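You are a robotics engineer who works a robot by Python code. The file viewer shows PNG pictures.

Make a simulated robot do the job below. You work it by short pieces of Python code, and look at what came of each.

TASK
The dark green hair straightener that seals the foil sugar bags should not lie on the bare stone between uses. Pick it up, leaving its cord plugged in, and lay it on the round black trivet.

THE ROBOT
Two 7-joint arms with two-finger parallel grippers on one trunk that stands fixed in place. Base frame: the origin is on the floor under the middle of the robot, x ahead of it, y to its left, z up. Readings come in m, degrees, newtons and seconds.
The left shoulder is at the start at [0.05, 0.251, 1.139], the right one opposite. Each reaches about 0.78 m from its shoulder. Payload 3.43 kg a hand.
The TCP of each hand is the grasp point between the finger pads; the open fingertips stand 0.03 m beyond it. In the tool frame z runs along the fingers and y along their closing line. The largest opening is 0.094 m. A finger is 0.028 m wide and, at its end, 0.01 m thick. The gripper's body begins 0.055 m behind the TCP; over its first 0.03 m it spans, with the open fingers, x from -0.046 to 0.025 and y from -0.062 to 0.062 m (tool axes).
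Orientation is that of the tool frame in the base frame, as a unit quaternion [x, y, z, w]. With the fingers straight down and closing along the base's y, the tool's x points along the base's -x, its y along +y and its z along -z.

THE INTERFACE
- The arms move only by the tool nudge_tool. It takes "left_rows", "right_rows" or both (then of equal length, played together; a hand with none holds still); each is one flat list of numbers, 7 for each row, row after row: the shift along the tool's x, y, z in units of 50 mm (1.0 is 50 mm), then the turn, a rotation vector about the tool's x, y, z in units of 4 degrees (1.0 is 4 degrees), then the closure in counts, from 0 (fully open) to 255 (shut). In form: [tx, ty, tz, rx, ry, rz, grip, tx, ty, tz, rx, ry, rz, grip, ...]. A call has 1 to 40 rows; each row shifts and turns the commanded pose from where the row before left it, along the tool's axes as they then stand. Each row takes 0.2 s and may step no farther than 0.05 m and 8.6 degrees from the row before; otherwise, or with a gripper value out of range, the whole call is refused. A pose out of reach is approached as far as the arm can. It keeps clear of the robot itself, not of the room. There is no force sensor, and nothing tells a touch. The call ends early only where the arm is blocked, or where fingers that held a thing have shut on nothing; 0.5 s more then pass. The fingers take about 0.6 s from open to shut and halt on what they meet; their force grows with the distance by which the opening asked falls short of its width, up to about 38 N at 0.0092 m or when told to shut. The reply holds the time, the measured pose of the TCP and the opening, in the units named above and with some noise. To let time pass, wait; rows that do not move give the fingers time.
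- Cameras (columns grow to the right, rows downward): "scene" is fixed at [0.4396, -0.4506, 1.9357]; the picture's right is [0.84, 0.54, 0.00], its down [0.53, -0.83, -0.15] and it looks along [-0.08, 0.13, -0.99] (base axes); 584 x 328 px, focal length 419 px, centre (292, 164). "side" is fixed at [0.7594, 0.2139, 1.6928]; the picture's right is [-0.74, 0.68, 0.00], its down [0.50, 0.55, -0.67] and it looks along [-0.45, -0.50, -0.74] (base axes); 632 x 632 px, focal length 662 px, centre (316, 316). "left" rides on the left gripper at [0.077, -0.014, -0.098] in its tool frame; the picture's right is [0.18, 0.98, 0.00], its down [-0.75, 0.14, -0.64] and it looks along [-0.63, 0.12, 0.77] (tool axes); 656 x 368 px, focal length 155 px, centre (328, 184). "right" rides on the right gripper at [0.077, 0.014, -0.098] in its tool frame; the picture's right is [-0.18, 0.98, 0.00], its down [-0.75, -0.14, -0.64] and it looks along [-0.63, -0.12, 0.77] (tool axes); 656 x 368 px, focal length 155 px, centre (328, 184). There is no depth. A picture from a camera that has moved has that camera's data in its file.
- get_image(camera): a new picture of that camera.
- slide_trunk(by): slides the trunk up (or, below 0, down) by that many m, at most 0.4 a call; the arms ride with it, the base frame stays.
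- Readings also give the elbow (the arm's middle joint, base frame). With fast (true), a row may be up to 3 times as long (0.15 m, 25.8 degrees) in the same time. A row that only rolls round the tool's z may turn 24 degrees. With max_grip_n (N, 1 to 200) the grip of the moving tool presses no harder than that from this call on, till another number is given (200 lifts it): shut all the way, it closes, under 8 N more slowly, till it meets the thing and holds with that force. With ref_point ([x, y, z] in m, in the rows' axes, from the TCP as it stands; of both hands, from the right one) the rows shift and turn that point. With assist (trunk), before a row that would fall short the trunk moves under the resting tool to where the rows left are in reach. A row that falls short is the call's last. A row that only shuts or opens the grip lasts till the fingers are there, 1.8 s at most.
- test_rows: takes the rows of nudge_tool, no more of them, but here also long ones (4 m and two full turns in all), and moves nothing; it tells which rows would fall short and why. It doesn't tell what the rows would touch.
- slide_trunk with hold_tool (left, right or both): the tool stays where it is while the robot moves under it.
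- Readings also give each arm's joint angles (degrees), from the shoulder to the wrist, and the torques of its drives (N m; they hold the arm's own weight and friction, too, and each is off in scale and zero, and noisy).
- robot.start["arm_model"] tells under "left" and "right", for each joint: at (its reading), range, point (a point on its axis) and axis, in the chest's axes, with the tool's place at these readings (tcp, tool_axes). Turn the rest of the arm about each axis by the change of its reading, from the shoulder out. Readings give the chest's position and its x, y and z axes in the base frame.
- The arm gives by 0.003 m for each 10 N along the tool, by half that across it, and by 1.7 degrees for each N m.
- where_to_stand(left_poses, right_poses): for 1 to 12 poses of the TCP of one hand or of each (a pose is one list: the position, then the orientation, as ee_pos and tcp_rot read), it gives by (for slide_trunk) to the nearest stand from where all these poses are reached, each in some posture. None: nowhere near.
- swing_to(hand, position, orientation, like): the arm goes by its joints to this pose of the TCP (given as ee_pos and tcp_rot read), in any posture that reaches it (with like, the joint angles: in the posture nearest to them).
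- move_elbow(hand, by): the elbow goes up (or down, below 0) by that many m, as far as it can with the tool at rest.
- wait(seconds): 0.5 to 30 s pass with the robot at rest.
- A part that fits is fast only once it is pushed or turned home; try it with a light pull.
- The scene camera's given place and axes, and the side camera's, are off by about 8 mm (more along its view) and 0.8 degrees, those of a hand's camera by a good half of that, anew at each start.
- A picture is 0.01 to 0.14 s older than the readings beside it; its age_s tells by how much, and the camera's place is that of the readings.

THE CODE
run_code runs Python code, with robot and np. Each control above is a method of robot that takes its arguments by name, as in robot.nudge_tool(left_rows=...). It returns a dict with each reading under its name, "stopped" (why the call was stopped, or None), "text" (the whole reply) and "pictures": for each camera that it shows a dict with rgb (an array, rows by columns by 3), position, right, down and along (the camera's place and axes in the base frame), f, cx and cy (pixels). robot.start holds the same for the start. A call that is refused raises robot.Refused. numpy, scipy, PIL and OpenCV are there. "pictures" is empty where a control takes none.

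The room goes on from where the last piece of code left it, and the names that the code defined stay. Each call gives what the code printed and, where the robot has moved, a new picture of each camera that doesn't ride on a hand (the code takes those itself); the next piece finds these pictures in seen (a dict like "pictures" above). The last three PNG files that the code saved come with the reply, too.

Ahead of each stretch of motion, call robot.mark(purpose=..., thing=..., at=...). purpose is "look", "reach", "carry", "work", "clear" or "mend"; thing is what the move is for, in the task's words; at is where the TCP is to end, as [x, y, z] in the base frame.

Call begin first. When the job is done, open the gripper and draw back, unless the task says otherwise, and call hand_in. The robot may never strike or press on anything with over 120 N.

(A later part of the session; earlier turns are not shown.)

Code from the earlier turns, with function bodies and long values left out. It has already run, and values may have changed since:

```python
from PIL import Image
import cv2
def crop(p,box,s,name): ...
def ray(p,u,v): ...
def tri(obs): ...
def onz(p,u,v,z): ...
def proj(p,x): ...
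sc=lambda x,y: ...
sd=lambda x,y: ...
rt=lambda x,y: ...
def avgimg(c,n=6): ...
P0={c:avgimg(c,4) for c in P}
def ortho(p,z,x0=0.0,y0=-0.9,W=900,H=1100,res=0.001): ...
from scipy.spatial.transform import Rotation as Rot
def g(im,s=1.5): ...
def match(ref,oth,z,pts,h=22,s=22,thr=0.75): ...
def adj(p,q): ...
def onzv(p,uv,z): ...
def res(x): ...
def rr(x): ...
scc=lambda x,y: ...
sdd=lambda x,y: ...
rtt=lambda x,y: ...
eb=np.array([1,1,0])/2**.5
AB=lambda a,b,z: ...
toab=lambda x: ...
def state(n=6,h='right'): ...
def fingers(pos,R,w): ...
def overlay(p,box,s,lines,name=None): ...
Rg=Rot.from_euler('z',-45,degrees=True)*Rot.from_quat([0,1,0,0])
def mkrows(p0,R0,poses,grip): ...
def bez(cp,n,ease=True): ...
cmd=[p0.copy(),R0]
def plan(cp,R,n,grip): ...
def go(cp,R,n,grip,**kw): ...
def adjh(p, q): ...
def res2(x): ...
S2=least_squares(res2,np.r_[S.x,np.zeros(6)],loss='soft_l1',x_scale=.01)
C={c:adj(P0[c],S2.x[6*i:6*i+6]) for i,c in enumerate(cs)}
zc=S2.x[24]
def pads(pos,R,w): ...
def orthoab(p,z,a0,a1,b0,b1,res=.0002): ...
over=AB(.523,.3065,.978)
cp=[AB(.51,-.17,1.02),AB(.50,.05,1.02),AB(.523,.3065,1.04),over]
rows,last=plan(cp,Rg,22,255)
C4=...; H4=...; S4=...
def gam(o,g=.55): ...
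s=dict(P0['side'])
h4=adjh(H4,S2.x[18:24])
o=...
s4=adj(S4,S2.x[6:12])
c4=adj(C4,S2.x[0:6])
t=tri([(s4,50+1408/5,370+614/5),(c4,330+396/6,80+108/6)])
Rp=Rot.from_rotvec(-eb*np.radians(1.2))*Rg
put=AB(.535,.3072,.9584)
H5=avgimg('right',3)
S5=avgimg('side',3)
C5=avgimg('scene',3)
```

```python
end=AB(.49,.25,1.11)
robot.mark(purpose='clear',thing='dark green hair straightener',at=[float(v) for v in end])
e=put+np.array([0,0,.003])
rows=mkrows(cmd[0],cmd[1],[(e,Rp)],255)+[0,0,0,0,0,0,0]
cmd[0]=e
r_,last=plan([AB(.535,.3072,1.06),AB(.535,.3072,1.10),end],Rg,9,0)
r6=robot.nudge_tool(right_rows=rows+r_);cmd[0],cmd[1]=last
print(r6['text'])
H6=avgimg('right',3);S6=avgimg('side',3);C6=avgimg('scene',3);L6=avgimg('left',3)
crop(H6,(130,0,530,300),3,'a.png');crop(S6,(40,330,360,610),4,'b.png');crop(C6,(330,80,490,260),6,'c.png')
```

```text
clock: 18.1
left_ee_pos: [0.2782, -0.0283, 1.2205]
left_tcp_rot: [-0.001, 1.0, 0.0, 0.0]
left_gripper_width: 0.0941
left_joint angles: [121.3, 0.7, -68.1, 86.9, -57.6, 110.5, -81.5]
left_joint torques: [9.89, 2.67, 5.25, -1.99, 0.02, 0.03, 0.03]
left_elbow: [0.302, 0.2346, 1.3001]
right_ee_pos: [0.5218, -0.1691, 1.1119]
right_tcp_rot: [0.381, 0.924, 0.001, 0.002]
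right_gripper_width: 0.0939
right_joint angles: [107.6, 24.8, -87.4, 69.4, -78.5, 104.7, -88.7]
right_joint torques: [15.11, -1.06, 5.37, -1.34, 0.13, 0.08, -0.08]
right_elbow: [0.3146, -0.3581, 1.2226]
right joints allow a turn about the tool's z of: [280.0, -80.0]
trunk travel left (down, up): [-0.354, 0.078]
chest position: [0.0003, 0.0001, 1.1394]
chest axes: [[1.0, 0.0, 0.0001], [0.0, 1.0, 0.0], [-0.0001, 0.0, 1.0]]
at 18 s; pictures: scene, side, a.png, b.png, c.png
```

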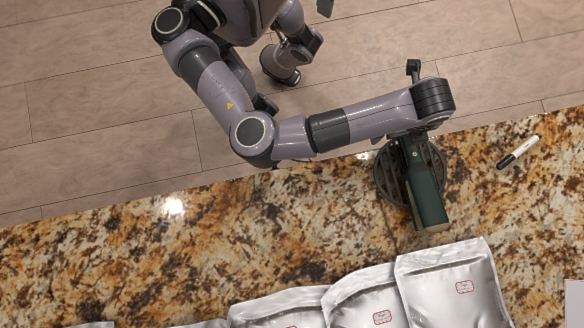

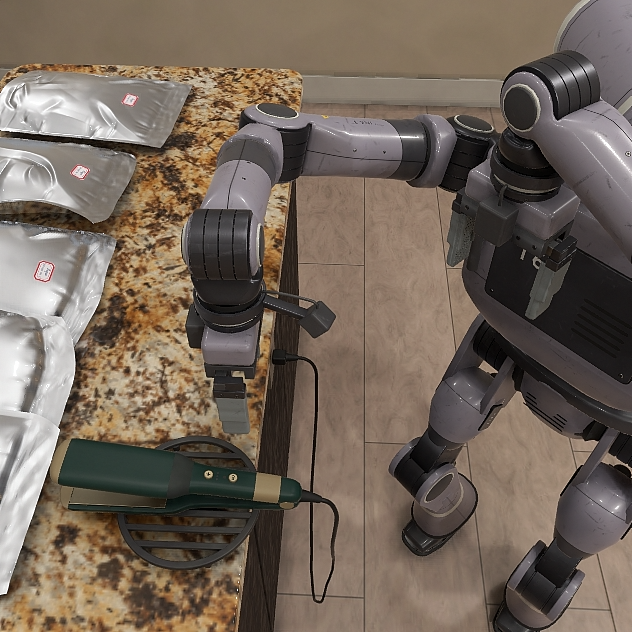

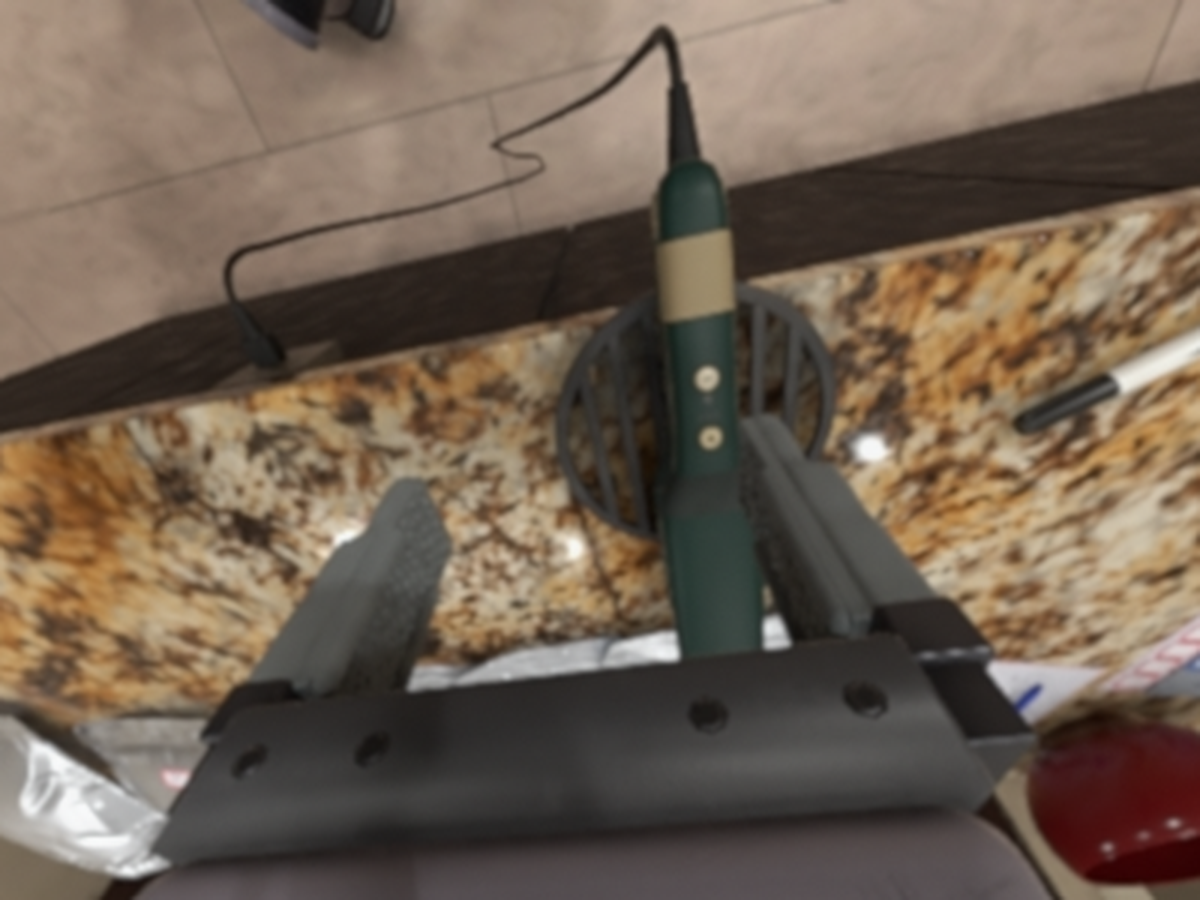

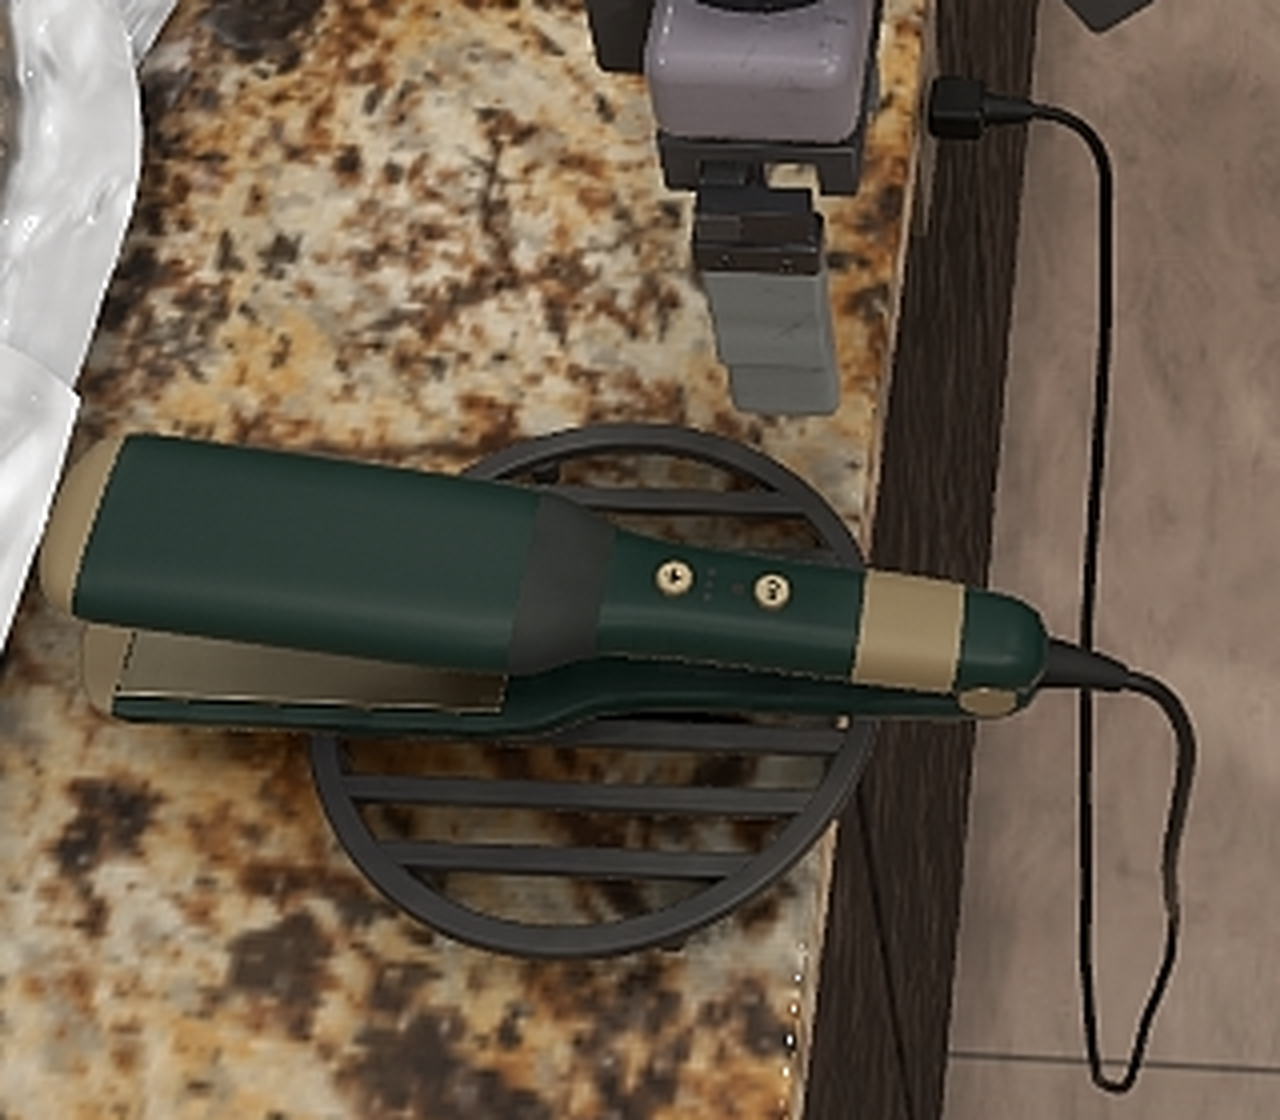

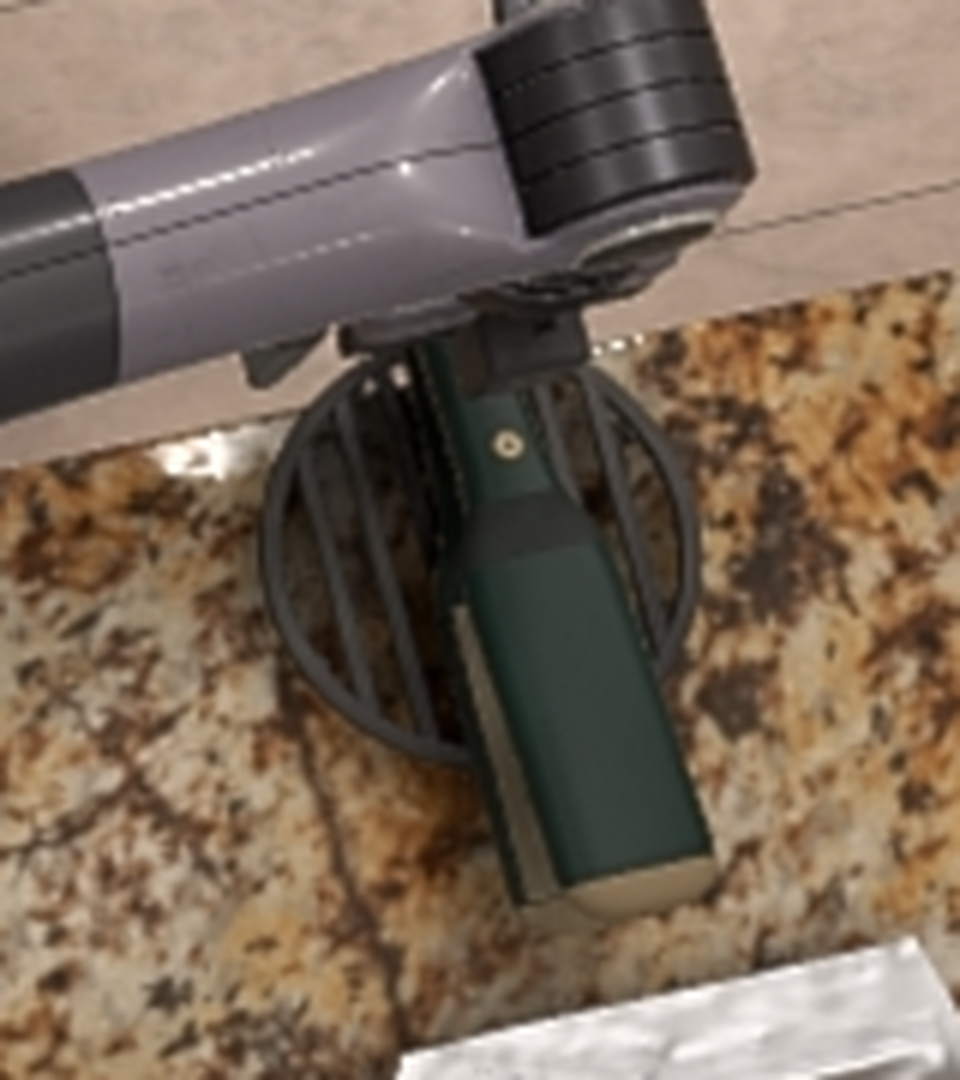

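```python
S7=avgimg('side',3);C7=avgimg('scene',3)
s7=adj(S7,S2.x[6:12]);c7=adj(C7,S2.x[:6]);h6=adjh(H6,S2.x[18:24])
t=tri([(s7,40+674/4,330+578/4),(c7,330+506/6,80+444/6),(h6,130+711/3,438/3)]);print('plus button',toab(t[0]),t[1],'was z 0.9703')
t=tri([(s7,40+771/4,330+591/4),(h6,130+707/3,379/3)]);print('on button',toab(t[0]),t[1],'was z 0.964')
t=tri([(s7,40+74/4,330+612/4),(c7,330+712/6,80+853/6)]);print('upper tip corner',toab(t[0]),t[1],'was z 0.985')
def sh(A,B,box):
    f=lambda p:cv2.cvtColor(p['rgb'][box[1]:box[3],box[0]:box[2]],cv2.COLOR_RGB2GRAY).astype(np.float32)
    return np.round(cv2.phaseCorrelate(f(A),f(B))[0],2)
print('straightener since release',sh(S6,S7,(50,430,306,526)),'trivet since start',sh(P0['side'],S7,(120,524,248,572)),'plug since start',sh(P0['side'],S7,(266,344,298,368)))
```

```text
plus button [0.5314 0.3064 0.9871] [0.0007, 0.0008, 0.0009] was z 0.9703
on button [0.5039 0.306  0.9801] [0.0004, 0.0004] was z 0.964
upper tip corner [0.6966 0.3359 1.0057] [0.0008, 0.0008] was z 0.985
straightener since release [ 0. -0.] trivet since start [0.01 0.04] plug since start [ 0.06 -0.18]
at 18 s; pictures: none, as the robot has not moved
```

Request:
hand_in()

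```text
Handed in.
```

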